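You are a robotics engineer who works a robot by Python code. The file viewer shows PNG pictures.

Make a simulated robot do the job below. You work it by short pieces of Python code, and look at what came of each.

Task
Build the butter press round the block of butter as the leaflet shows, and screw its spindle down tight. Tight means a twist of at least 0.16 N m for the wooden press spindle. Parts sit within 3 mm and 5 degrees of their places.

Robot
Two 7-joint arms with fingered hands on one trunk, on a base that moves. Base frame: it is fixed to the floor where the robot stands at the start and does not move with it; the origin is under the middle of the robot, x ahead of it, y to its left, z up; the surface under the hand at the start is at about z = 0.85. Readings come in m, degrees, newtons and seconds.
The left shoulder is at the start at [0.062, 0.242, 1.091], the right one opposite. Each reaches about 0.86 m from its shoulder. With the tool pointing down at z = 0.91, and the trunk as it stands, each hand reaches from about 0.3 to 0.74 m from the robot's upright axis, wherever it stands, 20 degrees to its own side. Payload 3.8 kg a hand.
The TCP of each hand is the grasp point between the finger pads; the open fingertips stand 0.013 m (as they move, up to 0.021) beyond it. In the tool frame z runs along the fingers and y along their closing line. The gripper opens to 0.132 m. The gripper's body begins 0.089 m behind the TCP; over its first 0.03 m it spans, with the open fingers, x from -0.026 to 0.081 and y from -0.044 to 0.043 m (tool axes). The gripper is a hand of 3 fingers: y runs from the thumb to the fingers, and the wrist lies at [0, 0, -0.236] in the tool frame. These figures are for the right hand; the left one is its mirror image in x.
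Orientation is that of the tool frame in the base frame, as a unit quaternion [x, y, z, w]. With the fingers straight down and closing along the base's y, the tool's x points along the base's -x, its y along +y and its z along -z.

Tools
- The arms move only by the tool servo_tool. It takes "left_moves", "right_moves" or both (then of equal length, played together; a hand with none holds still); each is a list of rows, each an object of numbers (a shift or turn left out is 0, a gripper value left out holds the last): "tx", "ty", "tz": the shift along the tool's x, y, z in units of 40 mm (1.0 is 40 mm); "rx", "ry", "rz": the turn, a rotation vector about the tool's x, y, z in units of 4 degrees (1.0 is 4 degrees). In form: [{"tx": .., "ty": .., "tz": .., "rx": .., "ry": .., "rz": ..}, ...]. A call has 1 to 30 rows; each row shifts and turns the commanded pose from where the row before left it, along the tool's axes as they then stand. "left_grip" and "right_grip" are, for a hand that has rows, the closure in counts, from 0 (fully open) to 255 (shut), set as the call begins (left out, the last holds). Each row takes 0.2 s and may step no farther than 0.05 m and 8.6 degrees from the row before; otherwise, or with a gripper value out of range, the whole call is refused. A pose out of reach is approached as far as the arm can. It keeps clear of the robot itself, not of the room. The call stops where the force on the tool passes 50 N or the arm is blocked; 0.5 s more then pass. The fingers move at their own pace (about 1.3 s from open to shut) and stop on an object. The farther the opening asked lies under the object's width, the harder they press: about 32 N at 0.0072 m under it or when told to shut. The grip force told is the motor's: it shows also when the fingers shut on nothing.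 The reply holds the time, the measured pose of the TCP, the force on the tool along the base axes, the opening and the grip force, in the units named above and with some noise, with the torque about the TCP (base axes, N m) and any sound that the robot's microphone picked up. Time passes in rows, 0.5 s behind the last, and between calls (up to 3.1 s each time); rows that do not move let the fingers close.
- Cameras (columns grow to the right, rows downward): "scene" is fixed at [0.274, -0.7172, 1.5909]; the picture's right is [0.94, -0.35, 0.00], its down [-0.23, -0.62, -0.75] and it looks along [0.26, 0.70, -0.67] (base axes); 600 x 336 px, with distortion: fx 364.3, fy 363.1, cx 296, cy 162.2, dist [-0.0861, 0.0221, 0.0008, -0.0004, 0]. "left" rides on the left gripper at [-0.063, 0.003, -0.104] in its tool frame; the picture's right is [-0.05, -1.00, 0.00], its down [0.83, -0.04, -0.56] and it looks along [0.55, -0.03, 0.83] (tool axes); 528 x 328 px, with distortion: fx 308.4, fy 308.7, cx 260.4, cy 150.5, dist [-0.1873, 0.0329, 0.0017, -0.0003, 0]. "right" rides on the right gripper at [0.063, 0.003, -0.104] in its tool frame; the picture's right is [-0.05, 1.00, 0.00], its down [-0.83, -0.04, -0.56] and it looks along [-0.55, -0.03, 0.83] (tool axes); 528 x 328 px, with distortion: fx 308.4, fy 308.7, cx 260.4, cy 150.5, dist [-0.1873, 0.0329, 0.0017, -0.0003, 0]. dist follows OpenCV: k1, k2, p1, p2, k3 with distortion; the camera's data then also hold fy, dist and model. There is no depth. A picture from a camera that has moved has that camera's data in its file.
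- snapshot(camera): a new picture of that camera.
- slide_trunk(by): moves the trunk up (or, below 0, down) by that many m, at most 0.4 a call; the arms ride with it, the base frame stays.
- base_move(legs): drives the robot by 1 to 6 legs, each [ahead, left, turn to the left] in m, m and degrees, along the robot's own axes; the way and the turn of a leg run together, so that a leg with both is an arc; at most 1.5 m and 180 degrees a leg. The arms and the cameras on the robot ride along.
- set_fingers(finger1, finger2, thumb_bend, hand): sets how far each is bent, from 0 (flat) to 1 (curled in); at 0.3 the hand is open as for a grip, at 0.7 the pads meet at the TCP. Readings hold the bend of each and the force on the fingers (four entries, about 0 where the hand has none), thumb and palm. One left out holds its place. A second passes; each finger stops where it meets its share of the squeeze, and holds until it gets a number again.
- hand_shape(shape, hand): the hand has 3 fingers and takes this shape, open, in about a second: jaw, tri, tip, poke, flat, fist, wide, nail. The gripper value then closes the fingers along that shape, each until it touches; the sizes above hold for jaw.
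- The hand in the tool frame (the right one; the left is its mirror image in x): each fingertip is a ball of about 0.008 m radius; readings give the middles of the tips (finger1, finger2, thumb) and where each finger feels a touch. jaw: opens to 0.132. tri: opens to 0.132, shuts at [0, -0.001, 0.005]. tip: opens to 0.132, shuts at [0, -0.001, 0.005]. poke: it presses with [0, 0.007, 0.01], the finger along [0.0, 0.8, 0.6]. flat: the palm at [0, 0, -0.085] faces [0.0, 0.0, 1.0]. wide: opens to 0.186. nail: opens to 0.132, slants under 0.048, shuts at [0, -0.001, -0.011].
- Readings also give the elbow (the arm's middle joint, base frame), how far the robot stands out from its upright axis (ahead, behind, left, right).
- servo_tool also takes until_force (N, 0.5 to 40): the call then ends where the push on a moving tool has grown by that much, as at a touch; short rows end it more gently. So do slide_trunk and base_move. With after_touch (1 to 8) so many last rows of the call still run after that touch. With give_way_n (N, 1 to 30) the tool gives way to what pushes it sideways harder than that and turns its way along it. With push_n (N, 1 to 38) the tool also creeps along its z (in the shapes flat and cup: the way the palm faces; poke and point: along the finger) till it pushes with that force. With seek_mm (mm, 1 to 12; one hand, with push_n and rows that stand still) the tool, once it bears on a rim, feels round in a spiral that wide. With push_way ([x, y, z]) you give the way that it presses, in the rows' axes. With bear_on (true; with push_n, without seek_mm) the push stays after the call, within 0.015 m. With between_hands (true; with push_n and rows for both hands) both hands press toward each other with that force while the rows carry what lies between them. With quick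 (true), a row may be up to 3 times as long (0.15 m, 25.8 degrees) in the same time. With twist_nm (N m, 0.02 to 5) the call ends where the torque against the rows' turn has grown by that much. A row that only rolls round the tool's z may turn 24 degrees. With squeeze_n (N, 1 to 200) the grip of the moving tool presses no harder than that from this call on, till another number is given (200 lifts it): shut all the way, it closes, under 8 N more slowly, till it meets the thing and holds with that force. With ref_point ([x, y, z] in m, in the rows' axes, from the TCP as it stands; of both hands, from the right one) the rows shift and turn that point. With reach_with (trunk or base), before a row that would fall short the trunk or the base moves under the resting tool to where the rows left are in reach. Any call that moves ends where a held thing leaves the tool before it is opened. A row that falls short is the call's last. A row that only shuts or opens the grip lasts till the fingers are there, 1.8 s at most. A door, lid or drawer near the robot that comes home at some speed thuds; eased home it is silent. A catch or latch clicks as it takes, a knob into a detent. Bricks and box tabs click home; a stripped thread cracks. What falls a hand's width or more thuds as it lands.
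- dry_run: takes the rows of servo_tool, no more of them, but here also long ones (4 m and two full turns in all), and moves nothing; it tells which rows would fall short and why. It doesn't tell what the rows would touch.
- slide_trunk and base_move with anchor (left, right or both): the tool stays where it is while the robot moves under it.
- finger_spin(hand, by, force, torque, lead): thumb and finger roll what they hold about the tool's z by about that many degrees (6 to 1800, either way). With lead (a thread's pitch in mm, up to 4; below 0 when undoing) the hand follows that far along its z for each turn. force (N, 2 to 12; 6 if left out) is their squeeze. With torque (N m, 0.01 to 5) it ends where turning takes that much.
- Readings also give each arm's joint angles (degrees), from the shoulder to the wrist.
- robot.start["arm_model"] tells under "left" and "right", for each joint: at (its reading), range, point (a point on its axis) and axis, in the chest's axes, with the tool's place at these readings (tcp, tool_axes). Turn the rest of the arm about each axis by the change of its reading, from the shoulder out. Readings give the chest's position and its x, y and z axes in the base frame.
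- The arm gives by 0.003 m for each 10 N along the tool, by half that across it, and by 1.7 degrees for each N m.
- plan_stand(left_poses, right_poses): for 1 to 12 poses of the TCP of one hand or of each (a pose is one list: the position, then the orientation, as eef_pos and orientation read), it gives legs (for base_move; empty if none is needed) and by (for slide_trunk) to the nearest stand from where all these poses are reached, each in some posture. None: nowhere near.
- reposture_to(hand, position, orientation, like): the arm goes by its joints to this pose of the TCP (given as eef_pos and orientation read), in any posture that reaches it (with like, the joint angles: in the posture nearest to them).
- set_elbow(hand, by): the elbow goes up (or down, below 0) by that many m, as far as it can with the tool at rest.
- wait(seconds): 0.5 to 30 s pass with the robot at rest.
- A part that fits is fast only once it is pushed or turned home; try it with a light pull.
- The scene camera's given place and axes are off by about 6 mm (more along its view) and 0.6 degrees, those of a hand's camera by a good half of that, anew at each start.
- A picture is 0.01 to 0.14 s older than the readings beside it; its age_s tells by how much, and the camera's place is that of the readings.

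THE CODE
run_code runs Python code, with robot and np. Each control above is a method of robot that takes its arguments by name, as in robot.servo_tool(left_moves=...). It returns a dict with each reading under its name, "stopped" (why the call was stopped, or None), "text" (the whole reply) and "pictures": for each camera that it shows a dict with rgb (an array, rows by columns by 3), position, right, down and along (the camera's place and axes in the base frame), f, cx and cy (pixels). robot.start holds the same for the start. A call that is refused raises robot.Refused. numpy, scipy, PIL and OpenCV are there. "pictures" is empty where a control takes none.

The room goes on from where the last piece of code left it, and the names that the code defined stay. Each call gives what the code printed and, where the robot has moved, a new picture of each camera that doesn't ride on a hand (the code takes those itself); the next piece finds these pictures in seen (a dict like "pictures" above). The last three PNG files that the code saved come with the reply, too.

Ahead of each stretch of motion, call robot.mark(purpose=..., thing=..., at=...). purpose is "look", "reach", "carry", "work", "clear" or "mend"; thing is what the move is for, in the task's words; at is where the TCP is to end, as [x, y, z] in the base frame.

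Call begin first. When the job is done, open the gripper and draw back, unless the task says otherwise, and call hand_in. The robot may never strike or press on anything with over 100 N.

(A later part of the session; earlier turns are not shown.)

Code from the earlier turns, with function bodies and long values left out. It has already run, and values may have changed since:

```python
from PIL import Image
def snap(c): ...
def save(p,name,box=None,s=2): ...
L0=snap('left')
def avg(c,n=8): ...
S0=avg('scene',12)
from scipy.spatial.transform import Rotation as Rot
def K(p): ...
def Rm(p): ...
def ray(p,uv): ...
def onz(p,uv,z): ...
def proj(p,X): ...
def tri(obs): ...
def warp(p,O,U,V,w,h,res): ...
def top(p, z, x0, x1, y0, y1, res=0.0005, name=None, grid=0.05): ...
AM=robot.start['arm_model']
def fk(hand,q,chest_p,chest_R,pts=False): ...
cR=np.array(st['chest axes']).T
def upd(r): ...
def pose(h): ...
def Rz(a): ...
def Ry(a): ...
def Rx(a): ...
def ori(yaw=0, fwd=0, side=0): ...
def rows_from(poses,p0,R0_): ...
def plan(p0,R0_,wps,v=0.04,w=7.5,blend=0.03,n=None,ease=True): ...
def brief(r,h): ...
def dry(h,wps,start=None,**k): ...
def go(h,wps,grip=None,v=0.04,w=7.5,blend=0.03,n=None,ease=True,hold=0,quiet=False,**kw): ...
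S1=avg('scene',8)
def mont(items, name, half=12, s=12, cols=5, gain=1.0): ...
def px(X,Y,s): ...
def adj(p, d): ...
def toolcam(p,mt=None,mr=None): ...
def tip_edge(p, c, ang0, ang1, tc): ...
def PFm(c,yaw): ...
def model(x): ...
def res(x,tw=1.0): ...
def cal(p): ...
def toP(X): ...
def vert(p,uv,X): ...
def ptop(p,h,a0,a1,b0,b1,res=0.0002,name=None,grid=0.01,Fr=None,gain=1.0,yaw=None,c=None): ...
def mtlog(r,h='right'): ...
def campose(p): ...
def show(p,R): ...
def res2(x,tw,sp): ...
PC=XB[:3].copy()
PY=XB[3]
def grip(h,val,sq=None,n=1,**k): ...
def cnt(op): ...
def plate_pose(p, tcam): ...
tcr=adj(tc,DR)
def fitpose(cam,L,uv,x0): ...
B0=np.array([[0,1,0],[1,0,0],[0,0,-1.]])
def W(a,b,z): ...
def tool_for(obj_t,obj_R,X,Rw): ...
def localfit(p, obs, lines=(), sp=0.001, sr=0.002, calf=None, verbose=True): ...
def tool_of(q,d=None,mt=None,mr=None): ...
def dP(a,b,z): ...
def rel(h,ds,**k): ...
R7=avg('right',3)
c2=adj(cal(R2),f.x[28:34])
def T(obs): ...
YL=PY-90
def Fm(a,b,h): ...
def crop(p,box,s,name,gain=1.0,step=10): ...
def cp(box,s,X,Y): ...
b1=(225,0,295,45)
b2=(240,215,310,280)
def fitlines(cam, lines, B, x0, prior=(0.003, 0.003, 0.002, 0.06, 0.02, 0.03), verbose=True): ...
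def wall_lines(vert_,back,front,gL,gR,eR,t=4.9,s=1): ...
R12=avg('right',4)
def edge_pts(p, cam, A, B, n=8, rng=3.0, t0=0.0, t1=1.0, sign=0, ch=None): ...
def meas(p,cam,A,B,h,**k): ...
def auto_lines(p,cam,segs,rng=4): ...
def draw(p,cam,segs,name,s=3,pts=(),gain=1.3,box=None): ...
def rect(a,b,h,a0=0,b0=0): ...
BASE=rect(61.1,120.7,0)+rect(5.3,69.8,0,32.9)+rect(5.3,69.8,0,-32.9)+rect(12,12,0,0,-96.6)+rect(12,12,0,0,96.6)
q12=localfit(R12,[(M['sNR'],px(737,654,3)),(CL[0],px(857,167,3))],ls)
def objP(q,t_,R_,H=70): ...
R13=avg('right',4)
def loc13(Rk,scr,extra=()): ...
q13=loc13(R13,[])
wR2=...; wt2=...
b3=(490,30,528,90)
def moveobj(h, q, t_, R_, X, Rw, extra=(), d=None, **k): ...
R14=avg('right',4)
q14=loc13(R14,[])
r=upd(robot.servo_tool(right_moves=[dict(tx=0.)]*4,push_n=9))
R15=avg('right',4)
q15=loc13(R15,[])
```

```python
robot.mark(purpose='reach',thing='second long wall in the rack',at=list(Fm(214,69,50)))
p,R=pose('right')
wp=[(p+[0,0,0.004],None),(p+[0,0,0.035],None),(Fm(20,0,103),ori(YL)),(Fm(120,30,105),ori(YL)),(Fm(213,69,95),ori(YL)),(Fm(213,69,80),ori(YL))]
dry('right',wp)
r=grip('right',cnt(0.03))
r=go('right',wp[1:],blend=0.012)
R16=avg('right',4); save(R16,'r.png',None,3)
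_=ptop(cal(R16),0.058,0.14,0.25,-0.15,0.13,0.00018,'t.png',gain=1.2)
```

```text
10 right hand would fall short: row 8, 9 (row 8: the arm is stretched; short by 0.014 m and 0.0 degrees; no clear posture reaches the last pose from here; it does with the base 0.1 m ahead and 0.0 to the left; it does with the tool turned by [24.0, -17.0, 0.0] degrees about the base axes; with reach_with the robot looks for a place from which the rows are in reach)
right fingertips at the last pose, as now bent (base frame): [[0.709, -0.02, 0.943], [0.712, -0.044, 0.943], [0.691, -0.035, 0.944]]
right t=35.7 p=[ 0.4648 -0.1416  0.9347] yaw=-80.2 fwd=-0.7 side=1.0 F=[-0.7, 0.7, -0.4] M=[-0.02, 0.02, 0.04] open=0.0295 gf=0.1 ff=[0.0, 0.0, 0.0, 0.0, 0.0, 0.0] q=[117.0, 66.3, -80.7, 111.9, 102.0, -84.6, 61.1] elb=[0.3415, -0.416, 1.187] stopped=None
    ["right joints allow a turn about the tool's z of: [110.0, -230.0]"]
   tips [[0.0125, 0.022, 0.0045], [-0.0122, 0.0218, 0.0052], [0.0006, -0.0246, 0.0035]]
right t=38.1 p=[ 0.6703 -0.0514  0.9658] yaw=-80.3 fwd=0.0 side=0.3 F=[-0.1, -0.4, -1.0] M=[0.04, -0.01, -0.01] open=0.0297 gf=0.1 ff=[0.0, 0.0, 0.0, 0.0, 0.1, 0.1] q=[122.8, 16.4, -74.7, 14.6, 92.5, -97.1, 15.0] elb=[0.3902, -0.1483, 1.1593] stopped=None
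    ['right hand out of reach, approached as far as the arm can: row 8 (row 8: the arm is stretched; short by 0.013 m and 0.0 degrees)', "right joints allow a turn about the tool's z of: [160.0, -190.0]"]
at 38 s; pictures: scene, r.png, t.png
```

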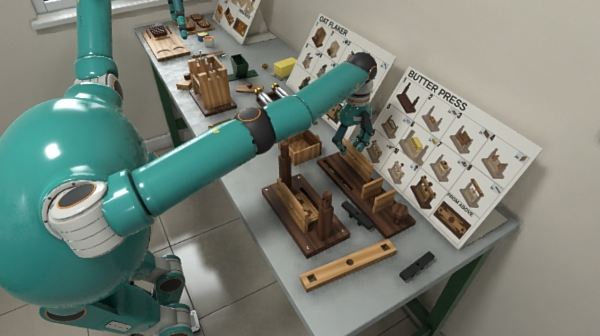

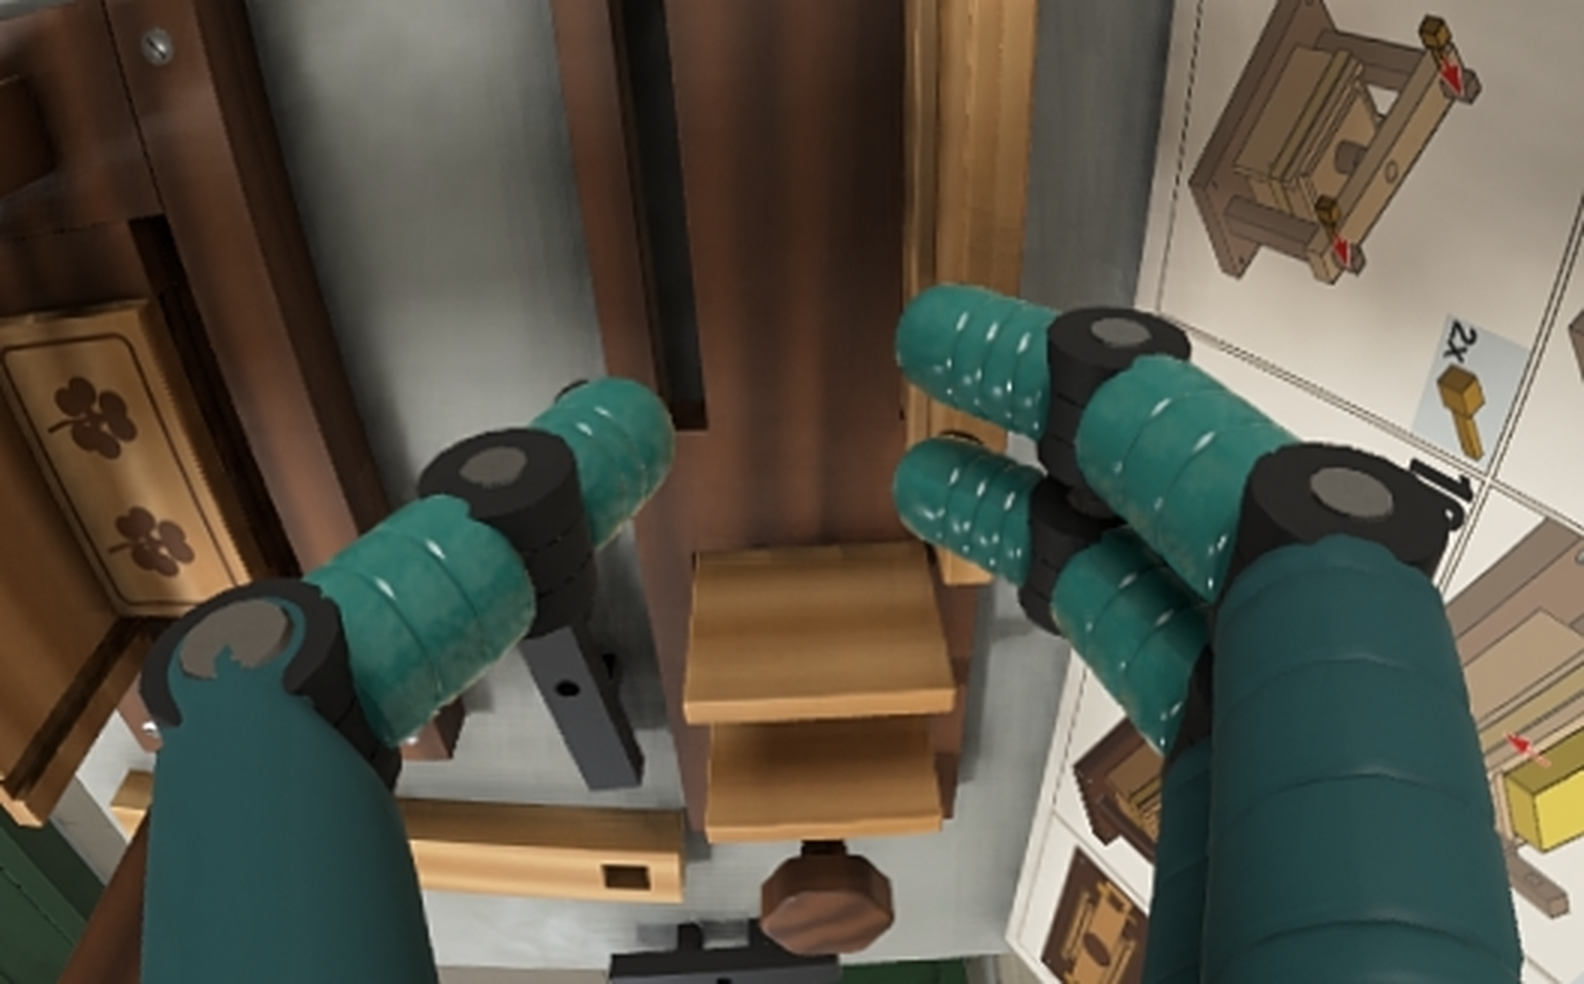

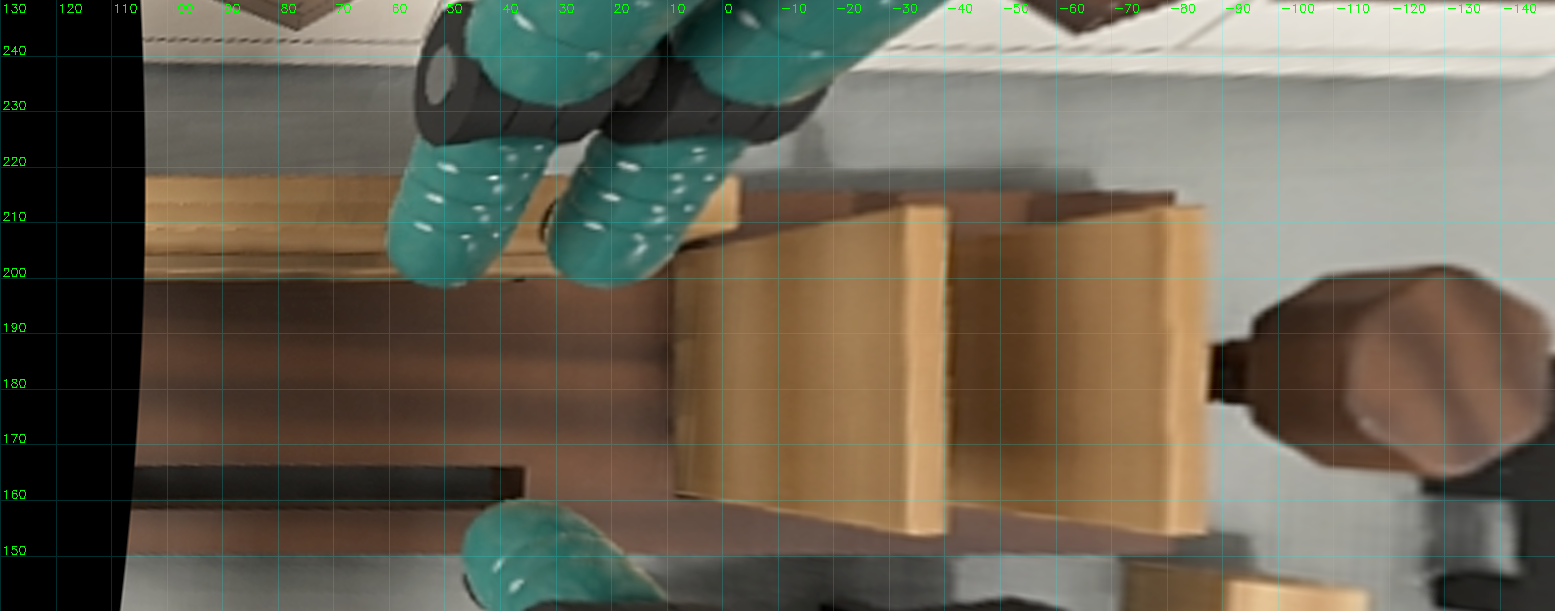

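```python
Ls=avg('left',3); Sx=avg('scene',6)
print('feet',onz(L0,[px(765,84,2.5),px(885,92,2.5)],0.03))
print('knee',tri([(L0,px(770,180,2.5)),(S0,px(430,712,2.5))]), tri([(L0,px(930,185,2.5)),(S0,px(430,712,2.5))]))
for z in (0.9,1.0,1.1): print('chest front',z,onz(L0,[px(900,335,2.5),px(1030,308,2.5)],z))
# scene camera correction from the base's screws
bS=(150,30,370,230)
print('butter',[onz(S1,cp(bS,6,X,Y),0.905).round(3) for X,Y in ((742,198),(775,225),(850,162),(882,185))], onz(S1,cp(bS,6,790,288),0.855))
print('follower',onz(S1,cp(bS,6,222,272),0.89),onz(L0,px(67,45,2.5),0.89),tri([(S1,cp(bS,6,222,272)),(L0,px(67,45,2.5))]))
print('pin2',onz(c2,px(1543,290,3),0.864))
def Q(R): return list(Rot.from_matrix(R).as_quat())
Rp=[list(Fm(214,69,125))+Q(ori(YL)),list(Fm(184,-130,120))+Q(ori(PY)),list(Fm(0,0,215))+Q(ori(PY)),[0.555,-0.32,0.865]+Q(ori(0))]
Lp=[[0.71,0.6,0.96]+Q(ori(0)),[0.70,0.25,0.9]+Q(ori(0)),[0.3,0.66,0.95]+Q(ori(0)),list(Fm(0,0,170))+Q(ori(-80))]
print(robot.plan_stand(right_poses=Rp)['text']); print(robot.plan_stand(right_poses=Rp,left_poses=Lp)['text'])
```

```text
feet [[ 0.09947228  0.11146947  0.03      ]
 [ 0.10388247 -0.093825    0.03      ]]
knee (array([0.05128924, 0.13020467, 0.31377647]), [array([ 1.8, -6.2]), array([-5.8, -0.2])]) (array([ 0.10561459, -0.01193876,  0.51678656]), [array([-0.1,  0.3]), array([0.3, 0. ])])
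chest front 0.9 [[0.12956769 0.13870642 0.9       ]
 [0.15580573 0.05351076 0.9       ]]
chest front 1.0 [[0.186641   0.17999599 1.        ]
 [0.20671988 0.11479931 1.        ]]
chest front 1.1 [[0.24371431 0.22128557 1.1       ]
 [0.25763403 0.17608787 1.1       ]]
butter [array([0.67 , 0.614, 0.905]), array([0.678, 0.568, 0.905]), array([0.758, 0.641, 0.905]), array([0.766, 0.599, 0.905])] [0.68773781 0.56871664 0.855     ]
follower [0.31981153 0.66638395 0.89      ] [0.30520215 0.66563596 0.89      ] (array([0.31305264, 0.65691381, 0.89737165]), [array([-1.7, -0.3]), array([ 0.6, -4.5])])
pin2 [0.67615694 0.23078223 0.864     ]
legs: [[0.15, 0.075, 0.0]]
by: 0.0
legs: None
by: None
at 38 s; pictures: scene
```

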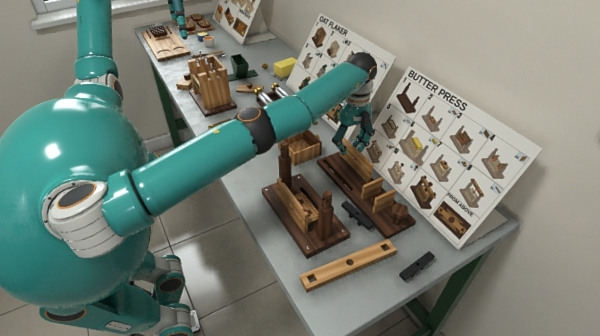

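```python
def fkq(hand,q,cp_,cR_):
    m=AM[hand]; R=np.eye(3); t=np.zeros(3); P=[];A=[]
    for i in range(7):
        a=AX[hand][i]; p=PT[hand][i]; P.append(R@p+t); A.append(R@a)
        th=np.radians(q[i]-m['at'][i]); Kx=np.array([[0,-a[2],a[1]],[a[2],0,-a[0]],[-a[1],a[0],0]]); Ri=np.eye(3)+np.sin(th)*Kx+(1-np.cos(th))*Kx@Kx
        t=t+R@(p-Ri@p); R=R@Ri
    tcp=R@np.array(m['tcp'])+t; T_=R@np.array(m['tool_axes']).T
    return cp_+cR_@tcp,cR_@T_,np.array(P)@cR_.T+cp_,np.array(A)@cR_.T
AX={h:[np.array(a)/np.linalg.norm(a) for a in AM[h]['axis']] for h in AM}; PT={h:np.array(AM[h]['point']) for h in AM}
def ik(hand,p,R,cp_,cR_,q0,mar=3,it=80):
    rg=np.array(AM[hand]['range']); lo,hi=rg[:,0]+mar,rg[:,1]-mar; q=np.clip(np.array(q0,float),lo,hi)
    for k in range(it):
        x,T_,P,A=fkq(hand,q,cp_,cR_); e=np.r_[p-x,0.2*Rot.from_matrix(R@T_.T).as_rotvec()]
        if np.linalg.norm(e)<3e-4: break
        J=np.vstack([np.cross(A,x-P).T,0.2*A.T]); w=np.ones(7)
        for _ in range(3):
            Jw=J*w; dq=np.degrees(w*(Jw.T@np.linalg.solve(Jw@Jw.T+4e-4*np.eye(6),e)))
            bad=((q+dq>hi)&(q>=hi-1e-6))|((q+dq<lo)&(q<=lo+1e-6))
            if not bad.any(): break
            w[bad]=0
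        q=np.clip(q+dq*min(1,15/max(np.abs(dq).max(),1e-9)),lo,hi)
    return q,np.linalg.norm(e),P[3]
def chest(bx,by,bh=0):
    return Rz(bh)@np.array([0.0305,0.003,1.1])+[bx,by,0],Rz(bh)@cR
seeds={'right':[[118,40,-80,80,100,-90,30],[118,40,-80,80,100,-90,-90],[130,80,-70,100,100,-100,60]],'left':[[118,40,-80,80,100,-90,30],[27.9,131.4,39,98.7,-38.3,114.8,-47.5],[-14,40,80,80,-100,-90,0],[118,40,80,80,-100,-90,0],[118,40,80,80,-100,90,0],[60,70,80,80,-80,90,0]]}
tests={'W2':('right',Fm(214,69,125),ori(YL)),'E2':('right',Fm(184,-88,40),ori(PY)),'spindle':('right',Fm(184,-130,120),ori(PY)),'spinTop':('right',Fm(0,0,215),ori(PY)),'beam':('right',np.array([0.555,-0.32,0.865]),ori(0)),
'beamTop':('right',Fm(0,0,175),ori(YL)),'nearW':('right',Fm(-33,0,100),ori(YL)),'bandR':('right',np.array([0.4,0.27,0.865]),ori(-80)),'pin1':('right',np.array([0.40,0.155,0.865]),ori(10)),'pinR':('right',Fm(-50,-96,130),ori(10)),
'butter':('left',np.array([0.71,0.6,0.96]),ori(10)),'pin2':('left',np.array([0.68,0.23,0.9]),ori(0)),'foll':('left',np.array([0.31,0.66,0.95]),ori(0)),'pressL':('left',Fm(0,0,140),ori(-80))}
def ev(bx,by,bh):
    c_,R_=chest(bx,by,bh); out=[]
    for k,(h,p,R) in tests.items():
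        best=min((ik(h,p,R,c_,R_,s) for s in seeds[h]),key=lambda o:o[1]); out.append(f"{k}:{'ok' if best[1]<1e-3 else '%.0f'%(best[1]*1000)}({best[0][3]:.0f},{best[0][5]:.0f})")
    print(bx,by,bh,' '.join(out))
for b in [(0.06,0,0),(0.085,0.0,0),(0.085,0.09,0),(0.11,0.09,0),(0.11,0.12,0),(0.085,0.12,0),(0.11,0.12,10),(0.085,0.09,-10)]: ev(*b)
```

```text
0.06 0 0 W2:ok(35,-96) E2:ok(62,-91) spindle:ok(54,-97) spinTop:ok(104,-107) beam:ok(104,-78) beamTop:ok(108,-92) nearW:ok(121,-84) bandR:ok(60,-83) pin1:ok(94,-79) pinR:ok(122,-96) butter:41(21,-91) pin2:ok(69,-85) foll:ok(92,89) pressL:ok(71,-93)
0.085 0.0 0 W2:ok(51,-98) E2:ok(72,-87) spindle:ok(65,-99) spinTop:ok(109,-100) beam:ok(110,-79) beamTop:ok(113,-98) nearW:ok(126,-83) bandR:ok(65,-83) pin1:ok(98,-79) pinR:ok(127,-95) butter:27(20,-93) pin2:ok(78,-84) foll:ok(95,90) pressL:ok(77,-92)
0.085 0.09 0 W2:ok(62,-93) E2:ok(71,-90) spindle:ok(62,-99) spinTop:ok(111,-108) beam:ok(103,-77) beamTop:ok(116,-95) nearW:ok(129,-90) bandR:ok(92,-73) pin1:ok(116,-78) pinR:ok(123,-95) butter:ok(25,-95) pin2:ok(75,-91) foll:ok(115,90) pressL:ok(49,109)
0.11 0.09 0 W2:ok(72,-92) E2:ok(80,-90) spindle:ok(71,-96) spinTop:ok(116,-107) beam:ok(109,-75) beamTop:ok(121,-95) nearW:ok(134,-86) bandR:ok(95,-73) pin1:ok(119,-83) pinR:ok(128,-94) butter:ok(44,-95) pin2:ok(83,-83) foll:ok(117,91) pressL:ok(56,-94)
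0.11 0.12 0 W2:ok(73,-97) E2:ok(78,-89) spindle:ok(69,-96) spinTop:ok(116,-107) beam:ok(105,-75) beamTop:ok(121,-100) nearW:ok(134,-87) bandR:ok(102,-72) pin1:ok(125,-83) pinR:ok(126,-94) butter:ok(52,-93) pin2:ok(80,111) foll:ok(126,-94) pressL:ok(42,-112)
0.085 0.12 0 W2:ok(64,-93) E2:ok(70,-90) spindle:ok(59,-100) spinTop:ok(111,-108) beam:ok(100,-76) beamTop:ok(116,-101) nearW:ok(129,-90) bandR:ok(99,-73) pin1:ok(121,-83) pinR:ok(121,-95) butter:ok(37,108) pin2:ok(72,111) foll:ok(120,92) pressL:ok(31,107)
0.11 0.12 10 W2:ok(86,-92) E2:ok(89,-86) spindle:ok(80,-97) spinTop:ok(123,-108) beam:ok(112,-69) beamTop:ok(128,-101) nearW:ok(141,-88) bandR:ok(110,-71) pin1:ok(133,-77) pinR:ok(131,-94) butter:ok(26,-100) pin2:ok(65,110) foll:ok(120,111) pressL:6(21,-93)
0.085 0.09 -10 W2:ok(40,-99) E2:ok(54,-89) spindle:ok(42,-100) spinTop:ok(102,-108) beam:ok(94,-80) beamTop:ok(107,-99) nearW:ok(120,-85) bandR:ok(83,-75) pin1:ok(108,-79) pinR:ok(116,-97) butter:ok(48,-97) pin2:ok(89,-103) foll:ok(117,94) pressL:ok(65,111)
at 38 s; pictures: none, as the robot has not moved
```

```python
robot.mark(purpose='reach',thing='second long wall in the rack',at=list(Fm(214,69,50)))
r=upd(robot.base_move(legs=[[0.10,0.09,0]],anchor='right')); brief(r,'right'); print(r['robot x, y, heading'],r['chest position'],r['left_eef_pos'])
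def gated(h,wps,**k):
    kk={a:b for a,b in k.items() if a in ('v','w','blend','n','ease')}
    d=dry(h,wps,**kk)
    if 'every row is in reach' not in d['text']: raise RuntimeError('not in reach')
    return go(h,wps,**k)
R17=avg('right',4); save(R17,'r.png',None,3)
_=ptop(cal(R17),0.058,0.14,0.25,-0.15,0.13,0.00018,'t.png',gain=1.2)
```

```text
right t=41.8 p=[ 0.6693 -0.0507  0.9637] yaw=-80.3 fwd=0.0 side=0.3 F=[-0.2, 0.4, 0.3] M=[-0.01, 0.02, -0.01] open=0.0297 gf=0.0 ff=[0.1, 0.0, 0.1, 0.0, 0.1, 0.0] q=[111.6, 53.7, -69.5, 82.3, 96.2, -97.0, 44.4] elb=[0.4707, -0.275, 1.1609] stopped=None
[0.1033, 0.091, 0.2] [0.1312, 0.0905, 1.1068] [0.4103, 0.4028, 1.2228]
at 42 s; pictures: scene, r.png, t.png
```

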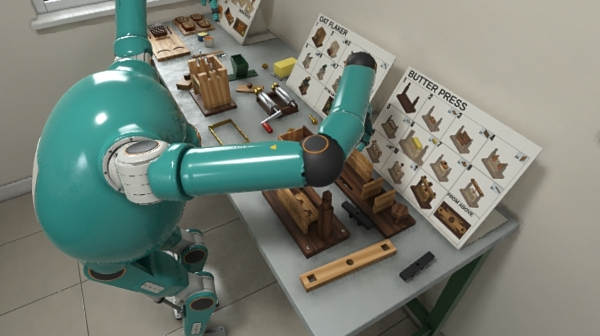

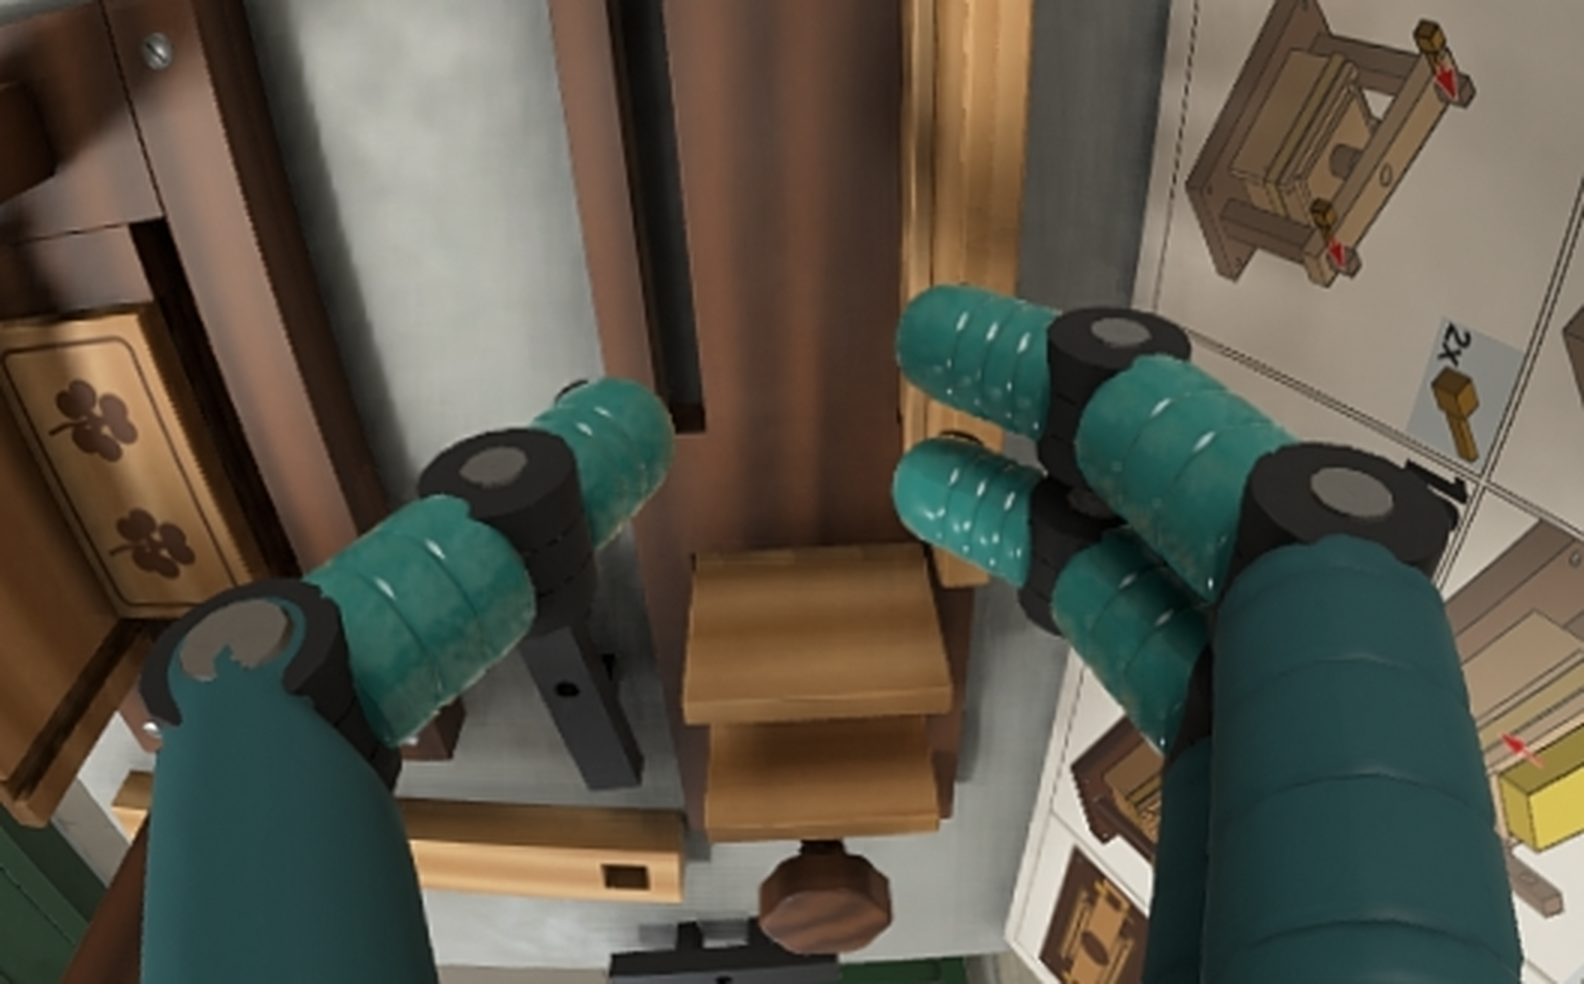

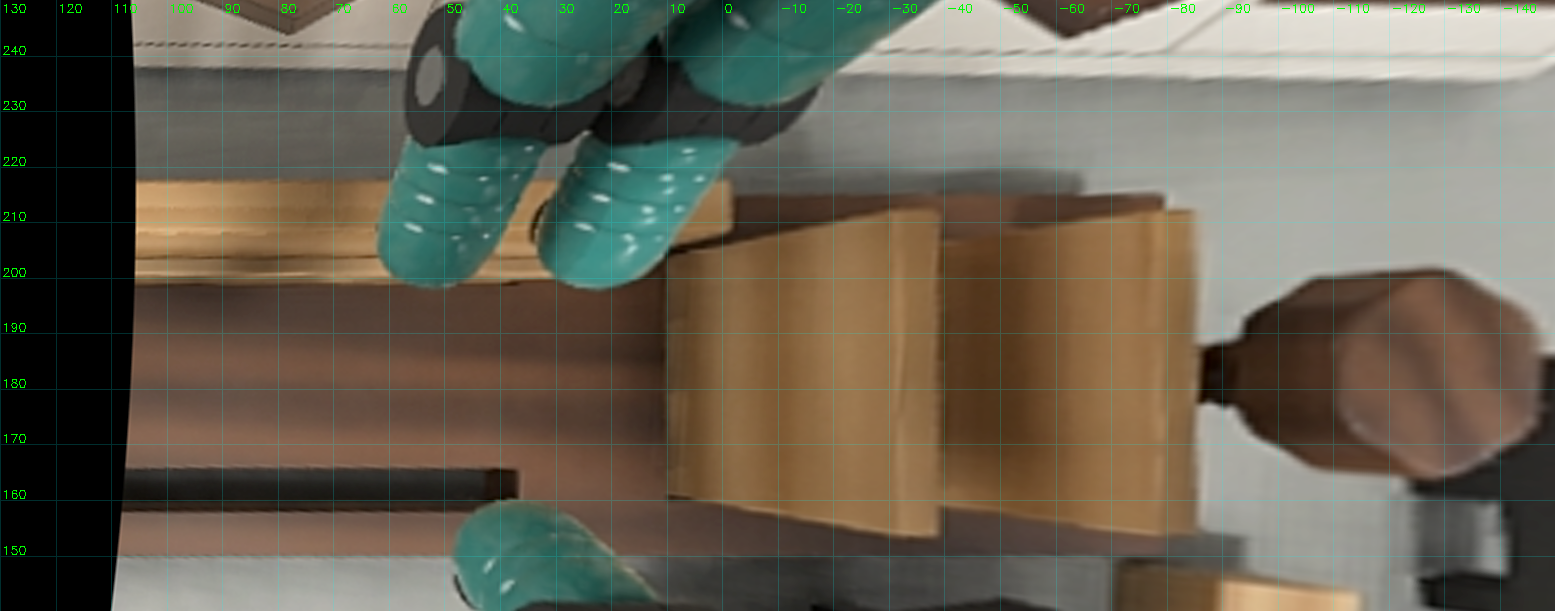

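```python
p,R=tool_of(cal(R17)); print(toP(p)*1000)
d=np.array([213.2,67.5,49.5])-toP(p)*1000
p0,R0_=pose('right'); dR=ori(YL)@R.T
r=gated('right',[(p0+dP(d[0],d[1],-10),dR@R0_),(p0+dP(*d),None)],v=0.018,blend=0.006)
R18=snap('right')
r=grip('right',255,22)
R19=avg('right',4); save(R19,'r.png',None,3)
```

```text
[180.34588318  55.38652422  92.48885778]
6 every row is in reach
right fingertips at the last pose, as now bent (base frame): [[0.721, -0.019, 0.917], [0.724, -0.042, 0.917], [0.676, -0.038, 0.918]]
right t=43.3 p=[ 0.6995 -0.0352  0.9217] yaw=-80.2 fwd=-0.1 side=0.1 F=[0.2, 0.0, 0.4] M=[0.01, 0.01, 0.02] open=0.0297 gf=0.1 ff=[0.0, 0.1, 0.0, 0.0, 0.1, 0.1] q=[109.0, 46.9, -70.9, 72.8, 92.4, -93.7, 40.3] elb=[0.4889, -0.2412, 1.1383] stopped=None
    ["right joints allow a turn about the tool's z of: [130.0, -210.0]"]
right t=44.8 p=[ 0.6998 -0.0353  0.9217] yaw=-80.2 fwd=-0.1 side=0.1 F=[0.9, 0.5, 0.8] M=[0.0, -0.01, 0.06] open=0.0045 gf=22.4 ff=[7.8, 7.7, 0.0, 0.0, 15.2, 0.0] q=[109.0, 47.0, -70.9, 72.9, 92.4, -93.7, 40.3] elb=[0.4864, -0.2389, 1.1342] stopped=None
    ["right joints allow a turn about the tool's z of: [130.0, -210.0]"]
   tips [[0.012, 0.0096, 0.0054], [-0.0121, 0.0094, 0.0056], [-0.0003, -0.0134, 0.0047]]
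at 45 s; pictures: scene, r.png
```

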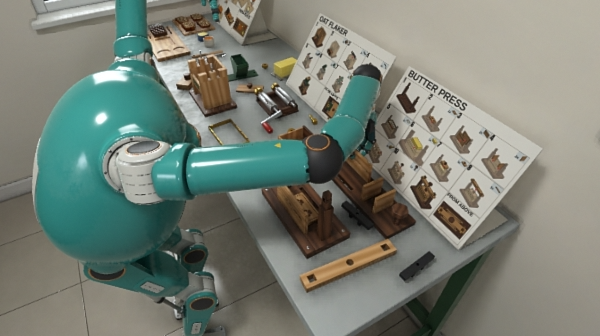

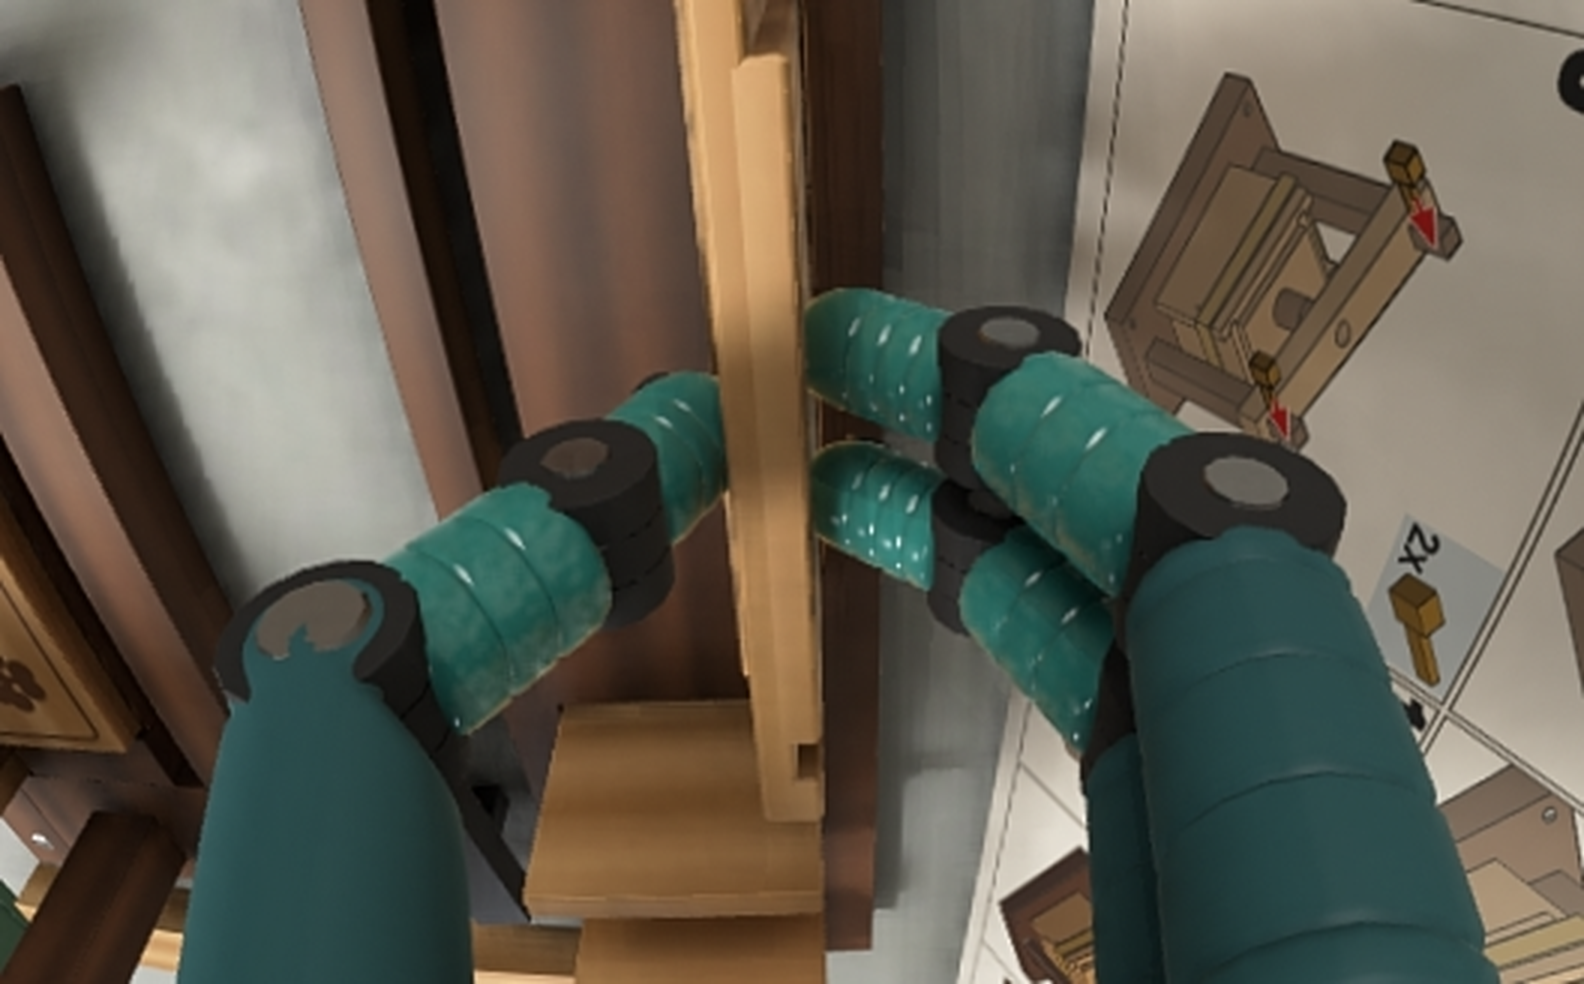

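```python
robot.mark(purpose='carry',thing='second long wall into the far slot',at=list(Fm(33,0,60)))
wp=[(Fm(213,67,85),None),(Fm(202,62,125),ori(YL+10)),(Fm(150,25,130),ori(YL+90)),(Fm(100,3,130),ori(YL+160)),(Fm(55,0,115),ori(YL+180)),(Fm(32,0,100),ori(YL+180)),(Fm(32,0,84),ori(YL+180))]
d=dry('right',wp,w=8,blend=0.012)
assert 'every row is in reach' in d['text']
r=rel('right',[dP(0,0,20)],v=0.008,until_force=5,ease=False)
assert not r['stopped']
r=go('right',wp,w=8,blend=0.012)
R20=avg('right',4); save(R20,'r.png',None,3); print(r['right_fingertips'])
Image.fromarray(np.vstack([np.hstack([crop(q,b,11,None,gain=1.4) for q in (R19,R20)]) for b in ((215,0,285,45),b2)])).save('m2.png')
```

```text
26 every row is in reach
right fingertips at the last pose, as now bent (base frame): [[0.525, -0.144, 0.951], [0.521, -0.12, 0.951], [0.544, -0.129, 0.952]]
right t=46.1 p=[ 0.6995 -0.0336  0.9413] yaw=-80.2 fwd=-0.1 side=0.1 F=[-0.1, -1.1, -0.9] M=[0.05, 0.01, 0.0] open=0.0052 gf=22.1 ff=[10.7, 10.6, 0.0, 0.0, 21.3, 0.1] q=[110.7, 47.1, -70.0, 72.2, 93.2, -95.8, 40.1] elb=[0.4863, -0.2411, 1.1459] stopped=None
    ["right joints allow a turn about the tool's z of: [130.0, -210.0]"]
right t=51.8 p=[ 0.5323 -0.1306  0.956 ] yaw=99.8 fwd=-0.0 side=-0.2 F=[0.1, -0.3, -1.0] M=[0.04, 0.05, 0.02] open=0.0052 gf=22.3 ff=[10.4, 10.6, 0.1, 0.0, 21.0, 0.0] q=[96.2, 76.9, -55.1, 119.5, 100.2, -97.8, -123.5] elb=[0.3876, -0.3911, 1.1501] stopped=None
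    ["right joints allow a turn about the tool's z of: [300.0, -50.0]"]
[[0.012, 0.0096, 0.0054], [-0.0121, 0.0094, 0.0056], [-0.0004, -0.0117, 0.0033]]
at 52 s; pictures: scene, r.png, m2.png
```

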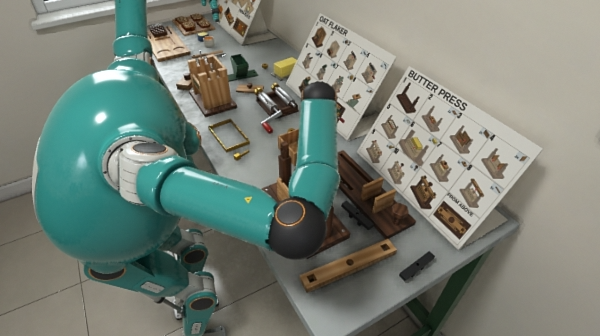

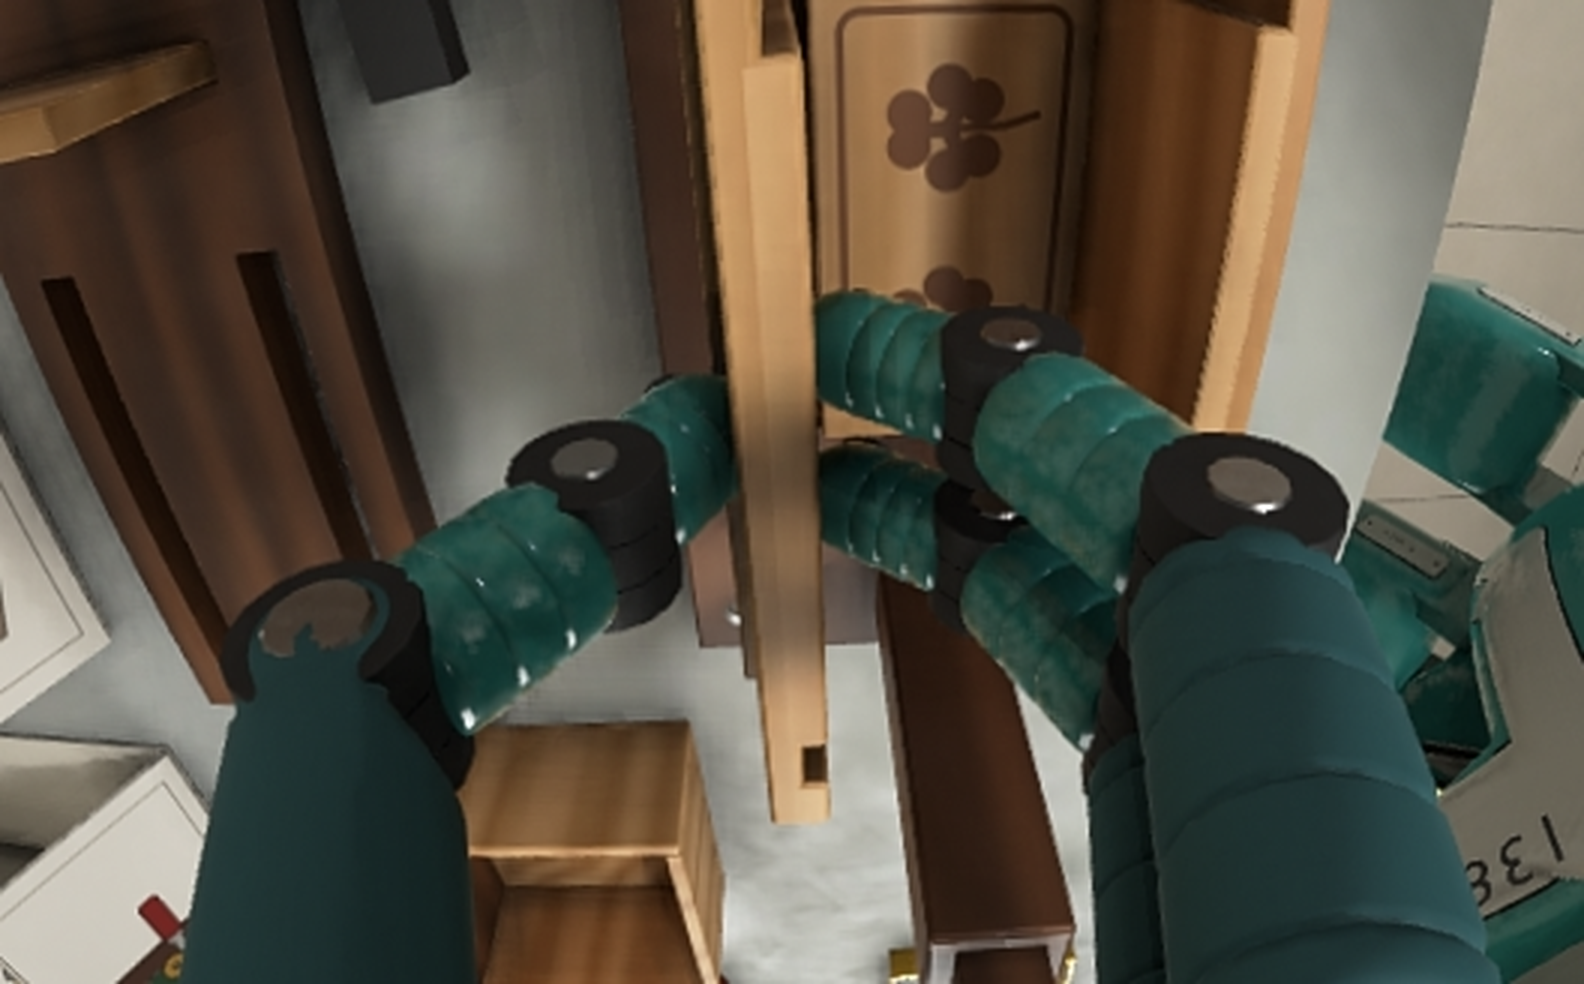

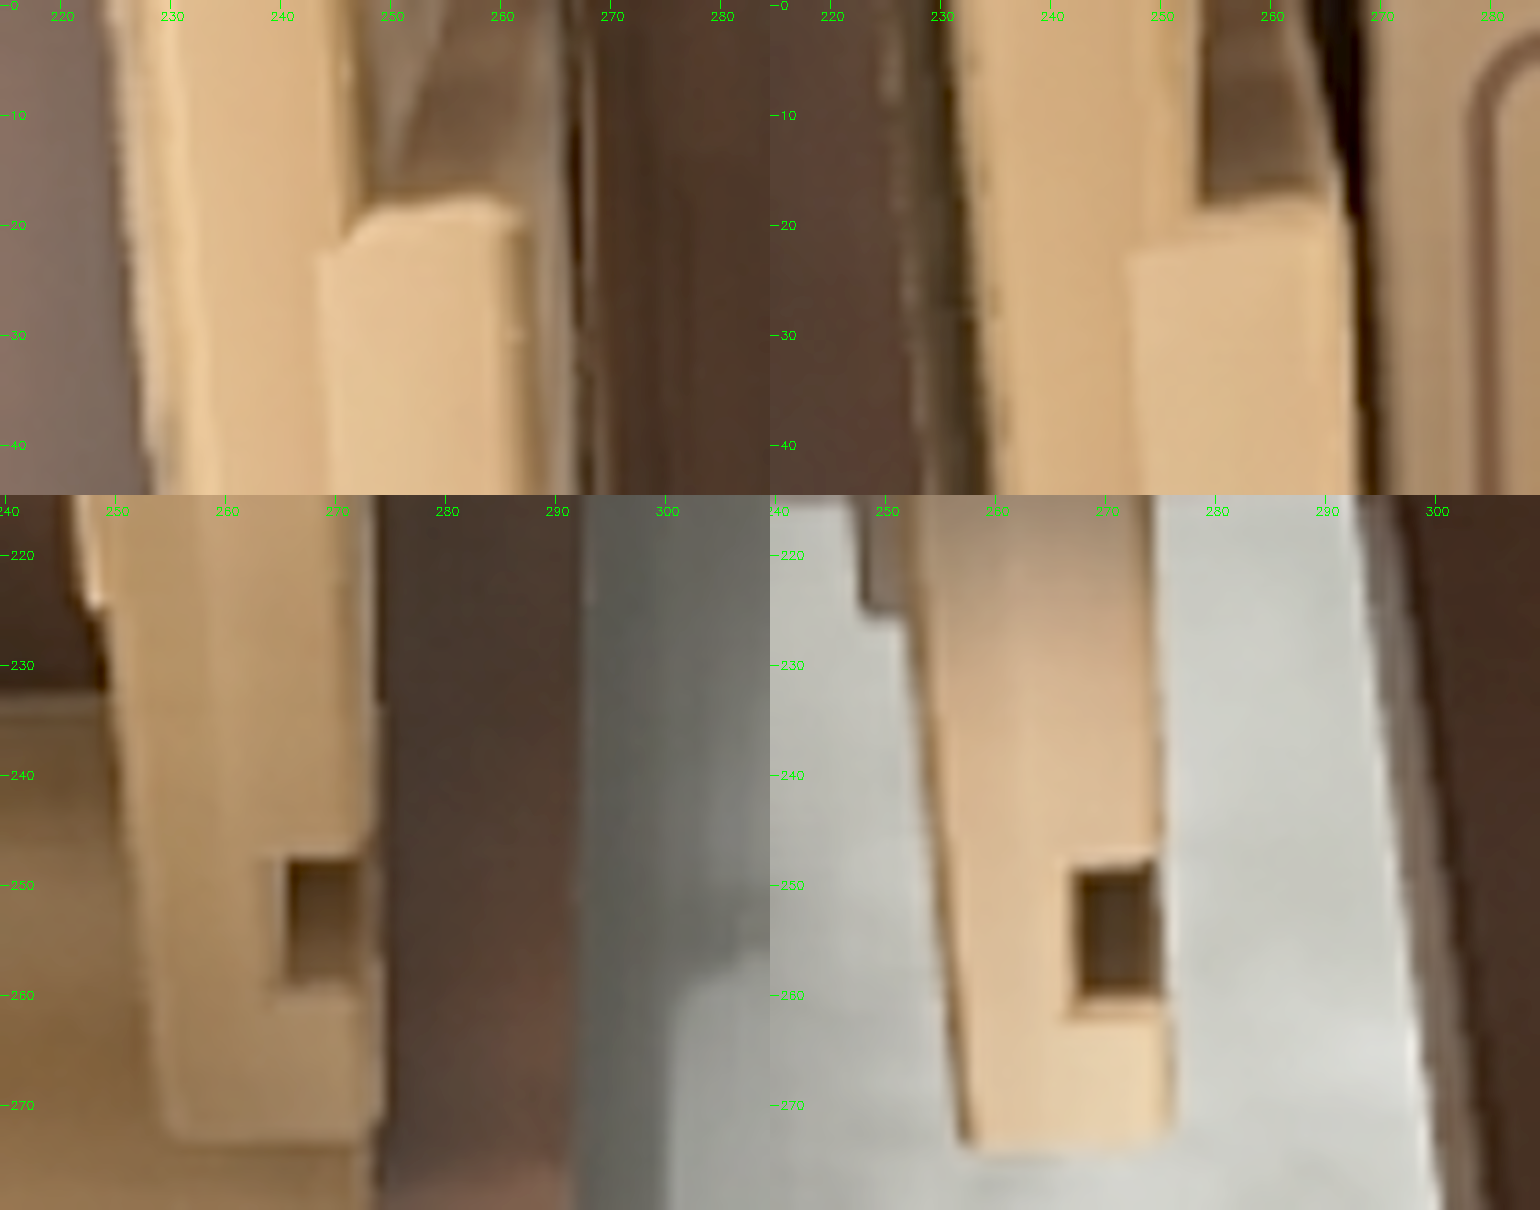

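```python
wt,wR=fitlines(tcr,wall_lines([(266.6,16.5),(262.7,2)],[(268.3,44),(275,240),(276,268)],[(230.7,2),(234.6,44),(251.5,218),(256.3,270)],[(260,17.2)],[(271,248.3)],[(266,274.2)]),B0,np.array([0,-0.001,-0.009,0,0,0]))
CLo=(toP(onz(q14,[px(866,191,3),px(972,99,3),px(965,240,3),px(1038,152,3)],PC[2]+0.006))*1000); print(CLo.round(1))
print((toP(onz(q14,[px(970,39,3),px(1087,150,3),px(837,150,3),px(1120,100,3)],PC[2]+0.006))*1000).round(1))
print((toP(onz(cal(R20),[px(1040,115,3),px(949,63,3),px(949,192,3),px(950,9,3),px(843,150,3),px(1062,150,3),px(860,438,3)],PC[2]+0.006))*1000).round(1))
ls=auto_lines(R20,cal(R20),[((61.1,-48,0),(61.1,30,0),6),((61.1,95,0),(61.1,116,0),2),((57,120.7,0),(50,120.7,0),2),((24,120.7,0),(17,120.7,0),2)],rng=4.5)
q20=localfit(R20,[],ls); draw(R20,q20,BASE+rect(4.9,69,69.5,-32.9),'m.png',pts=[l[2] for l in ls]); _=objP(q20,wt,wR@Rz(180),80); _=objP(cal(R20),wt,wR@Rz(180),80)
print((toP(onz(q20,[px(1040,115,3),px(949,63,3),px(949,192,3),px(950,9,3),px(843,150,3),px(1062,150,3),px(860,438,3)],PC[2]+0.006))*1000).round(1))
```

```text
[  1.34  -1.5  -10.55] [ 0.83 -0.16 -0.2 ] res [-0.   0.   0.4 -0.3 -0.2 -0.3 -0.1  0.4 -0.  -0.  -0.2  0.3]
[[-18.1  18.2   6. ]
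 [ -0.1  33.5   6. ]
 [ -0.4   8.4   6. ]
 [ 11.9  24.1   6. ]]
[[ -0.7  43.4   6. ]
 [ 20.7  24.3   6. ]
 [-23.   25.6   6. ]
 [ 25.8  33.1   6. ]]
[[-18.7 -24.1   6. ]
 [ -0.6 -34.4   6. ]
 [ -1.2  -8.9   6. ]
 [ -0.6 -44.4   6. ]
 [ 19.7 -18.2   6. ]
 [-23.6 -17.    6. ]
 [ 17.1  48.2   6. ]]
cam shift (press axes, mm) [-0.31  0.44  0.38] rot [-0.02  0.06 -0.11] res [-0.4 -0.2 -0.   0.2 -0.   3.   0.  -0.4 -0.3  0.2  0.4]
top [33.  -1.4 94.3] foot [34.4 -1.2 14.3] ypr [ 0.2  -0.99  0.15]
top [33.5 -1.9 93.9] foot [34.8 -1.7 13.9] ypr [ 0.08 -0.98  0.13]
[[-19.2 -23.6   6. ]
 [ -1.  -33.9   6. ]
 [ -1.7  -8.4   6. ]
 [ -1.  -43.9   6. ]
 [ 19.4 -17.6   6. ]
 [-24.1 -16.6   6. ]
 [ 16.5  49.    6. ]]
at 52 s; pictures: m.png
```

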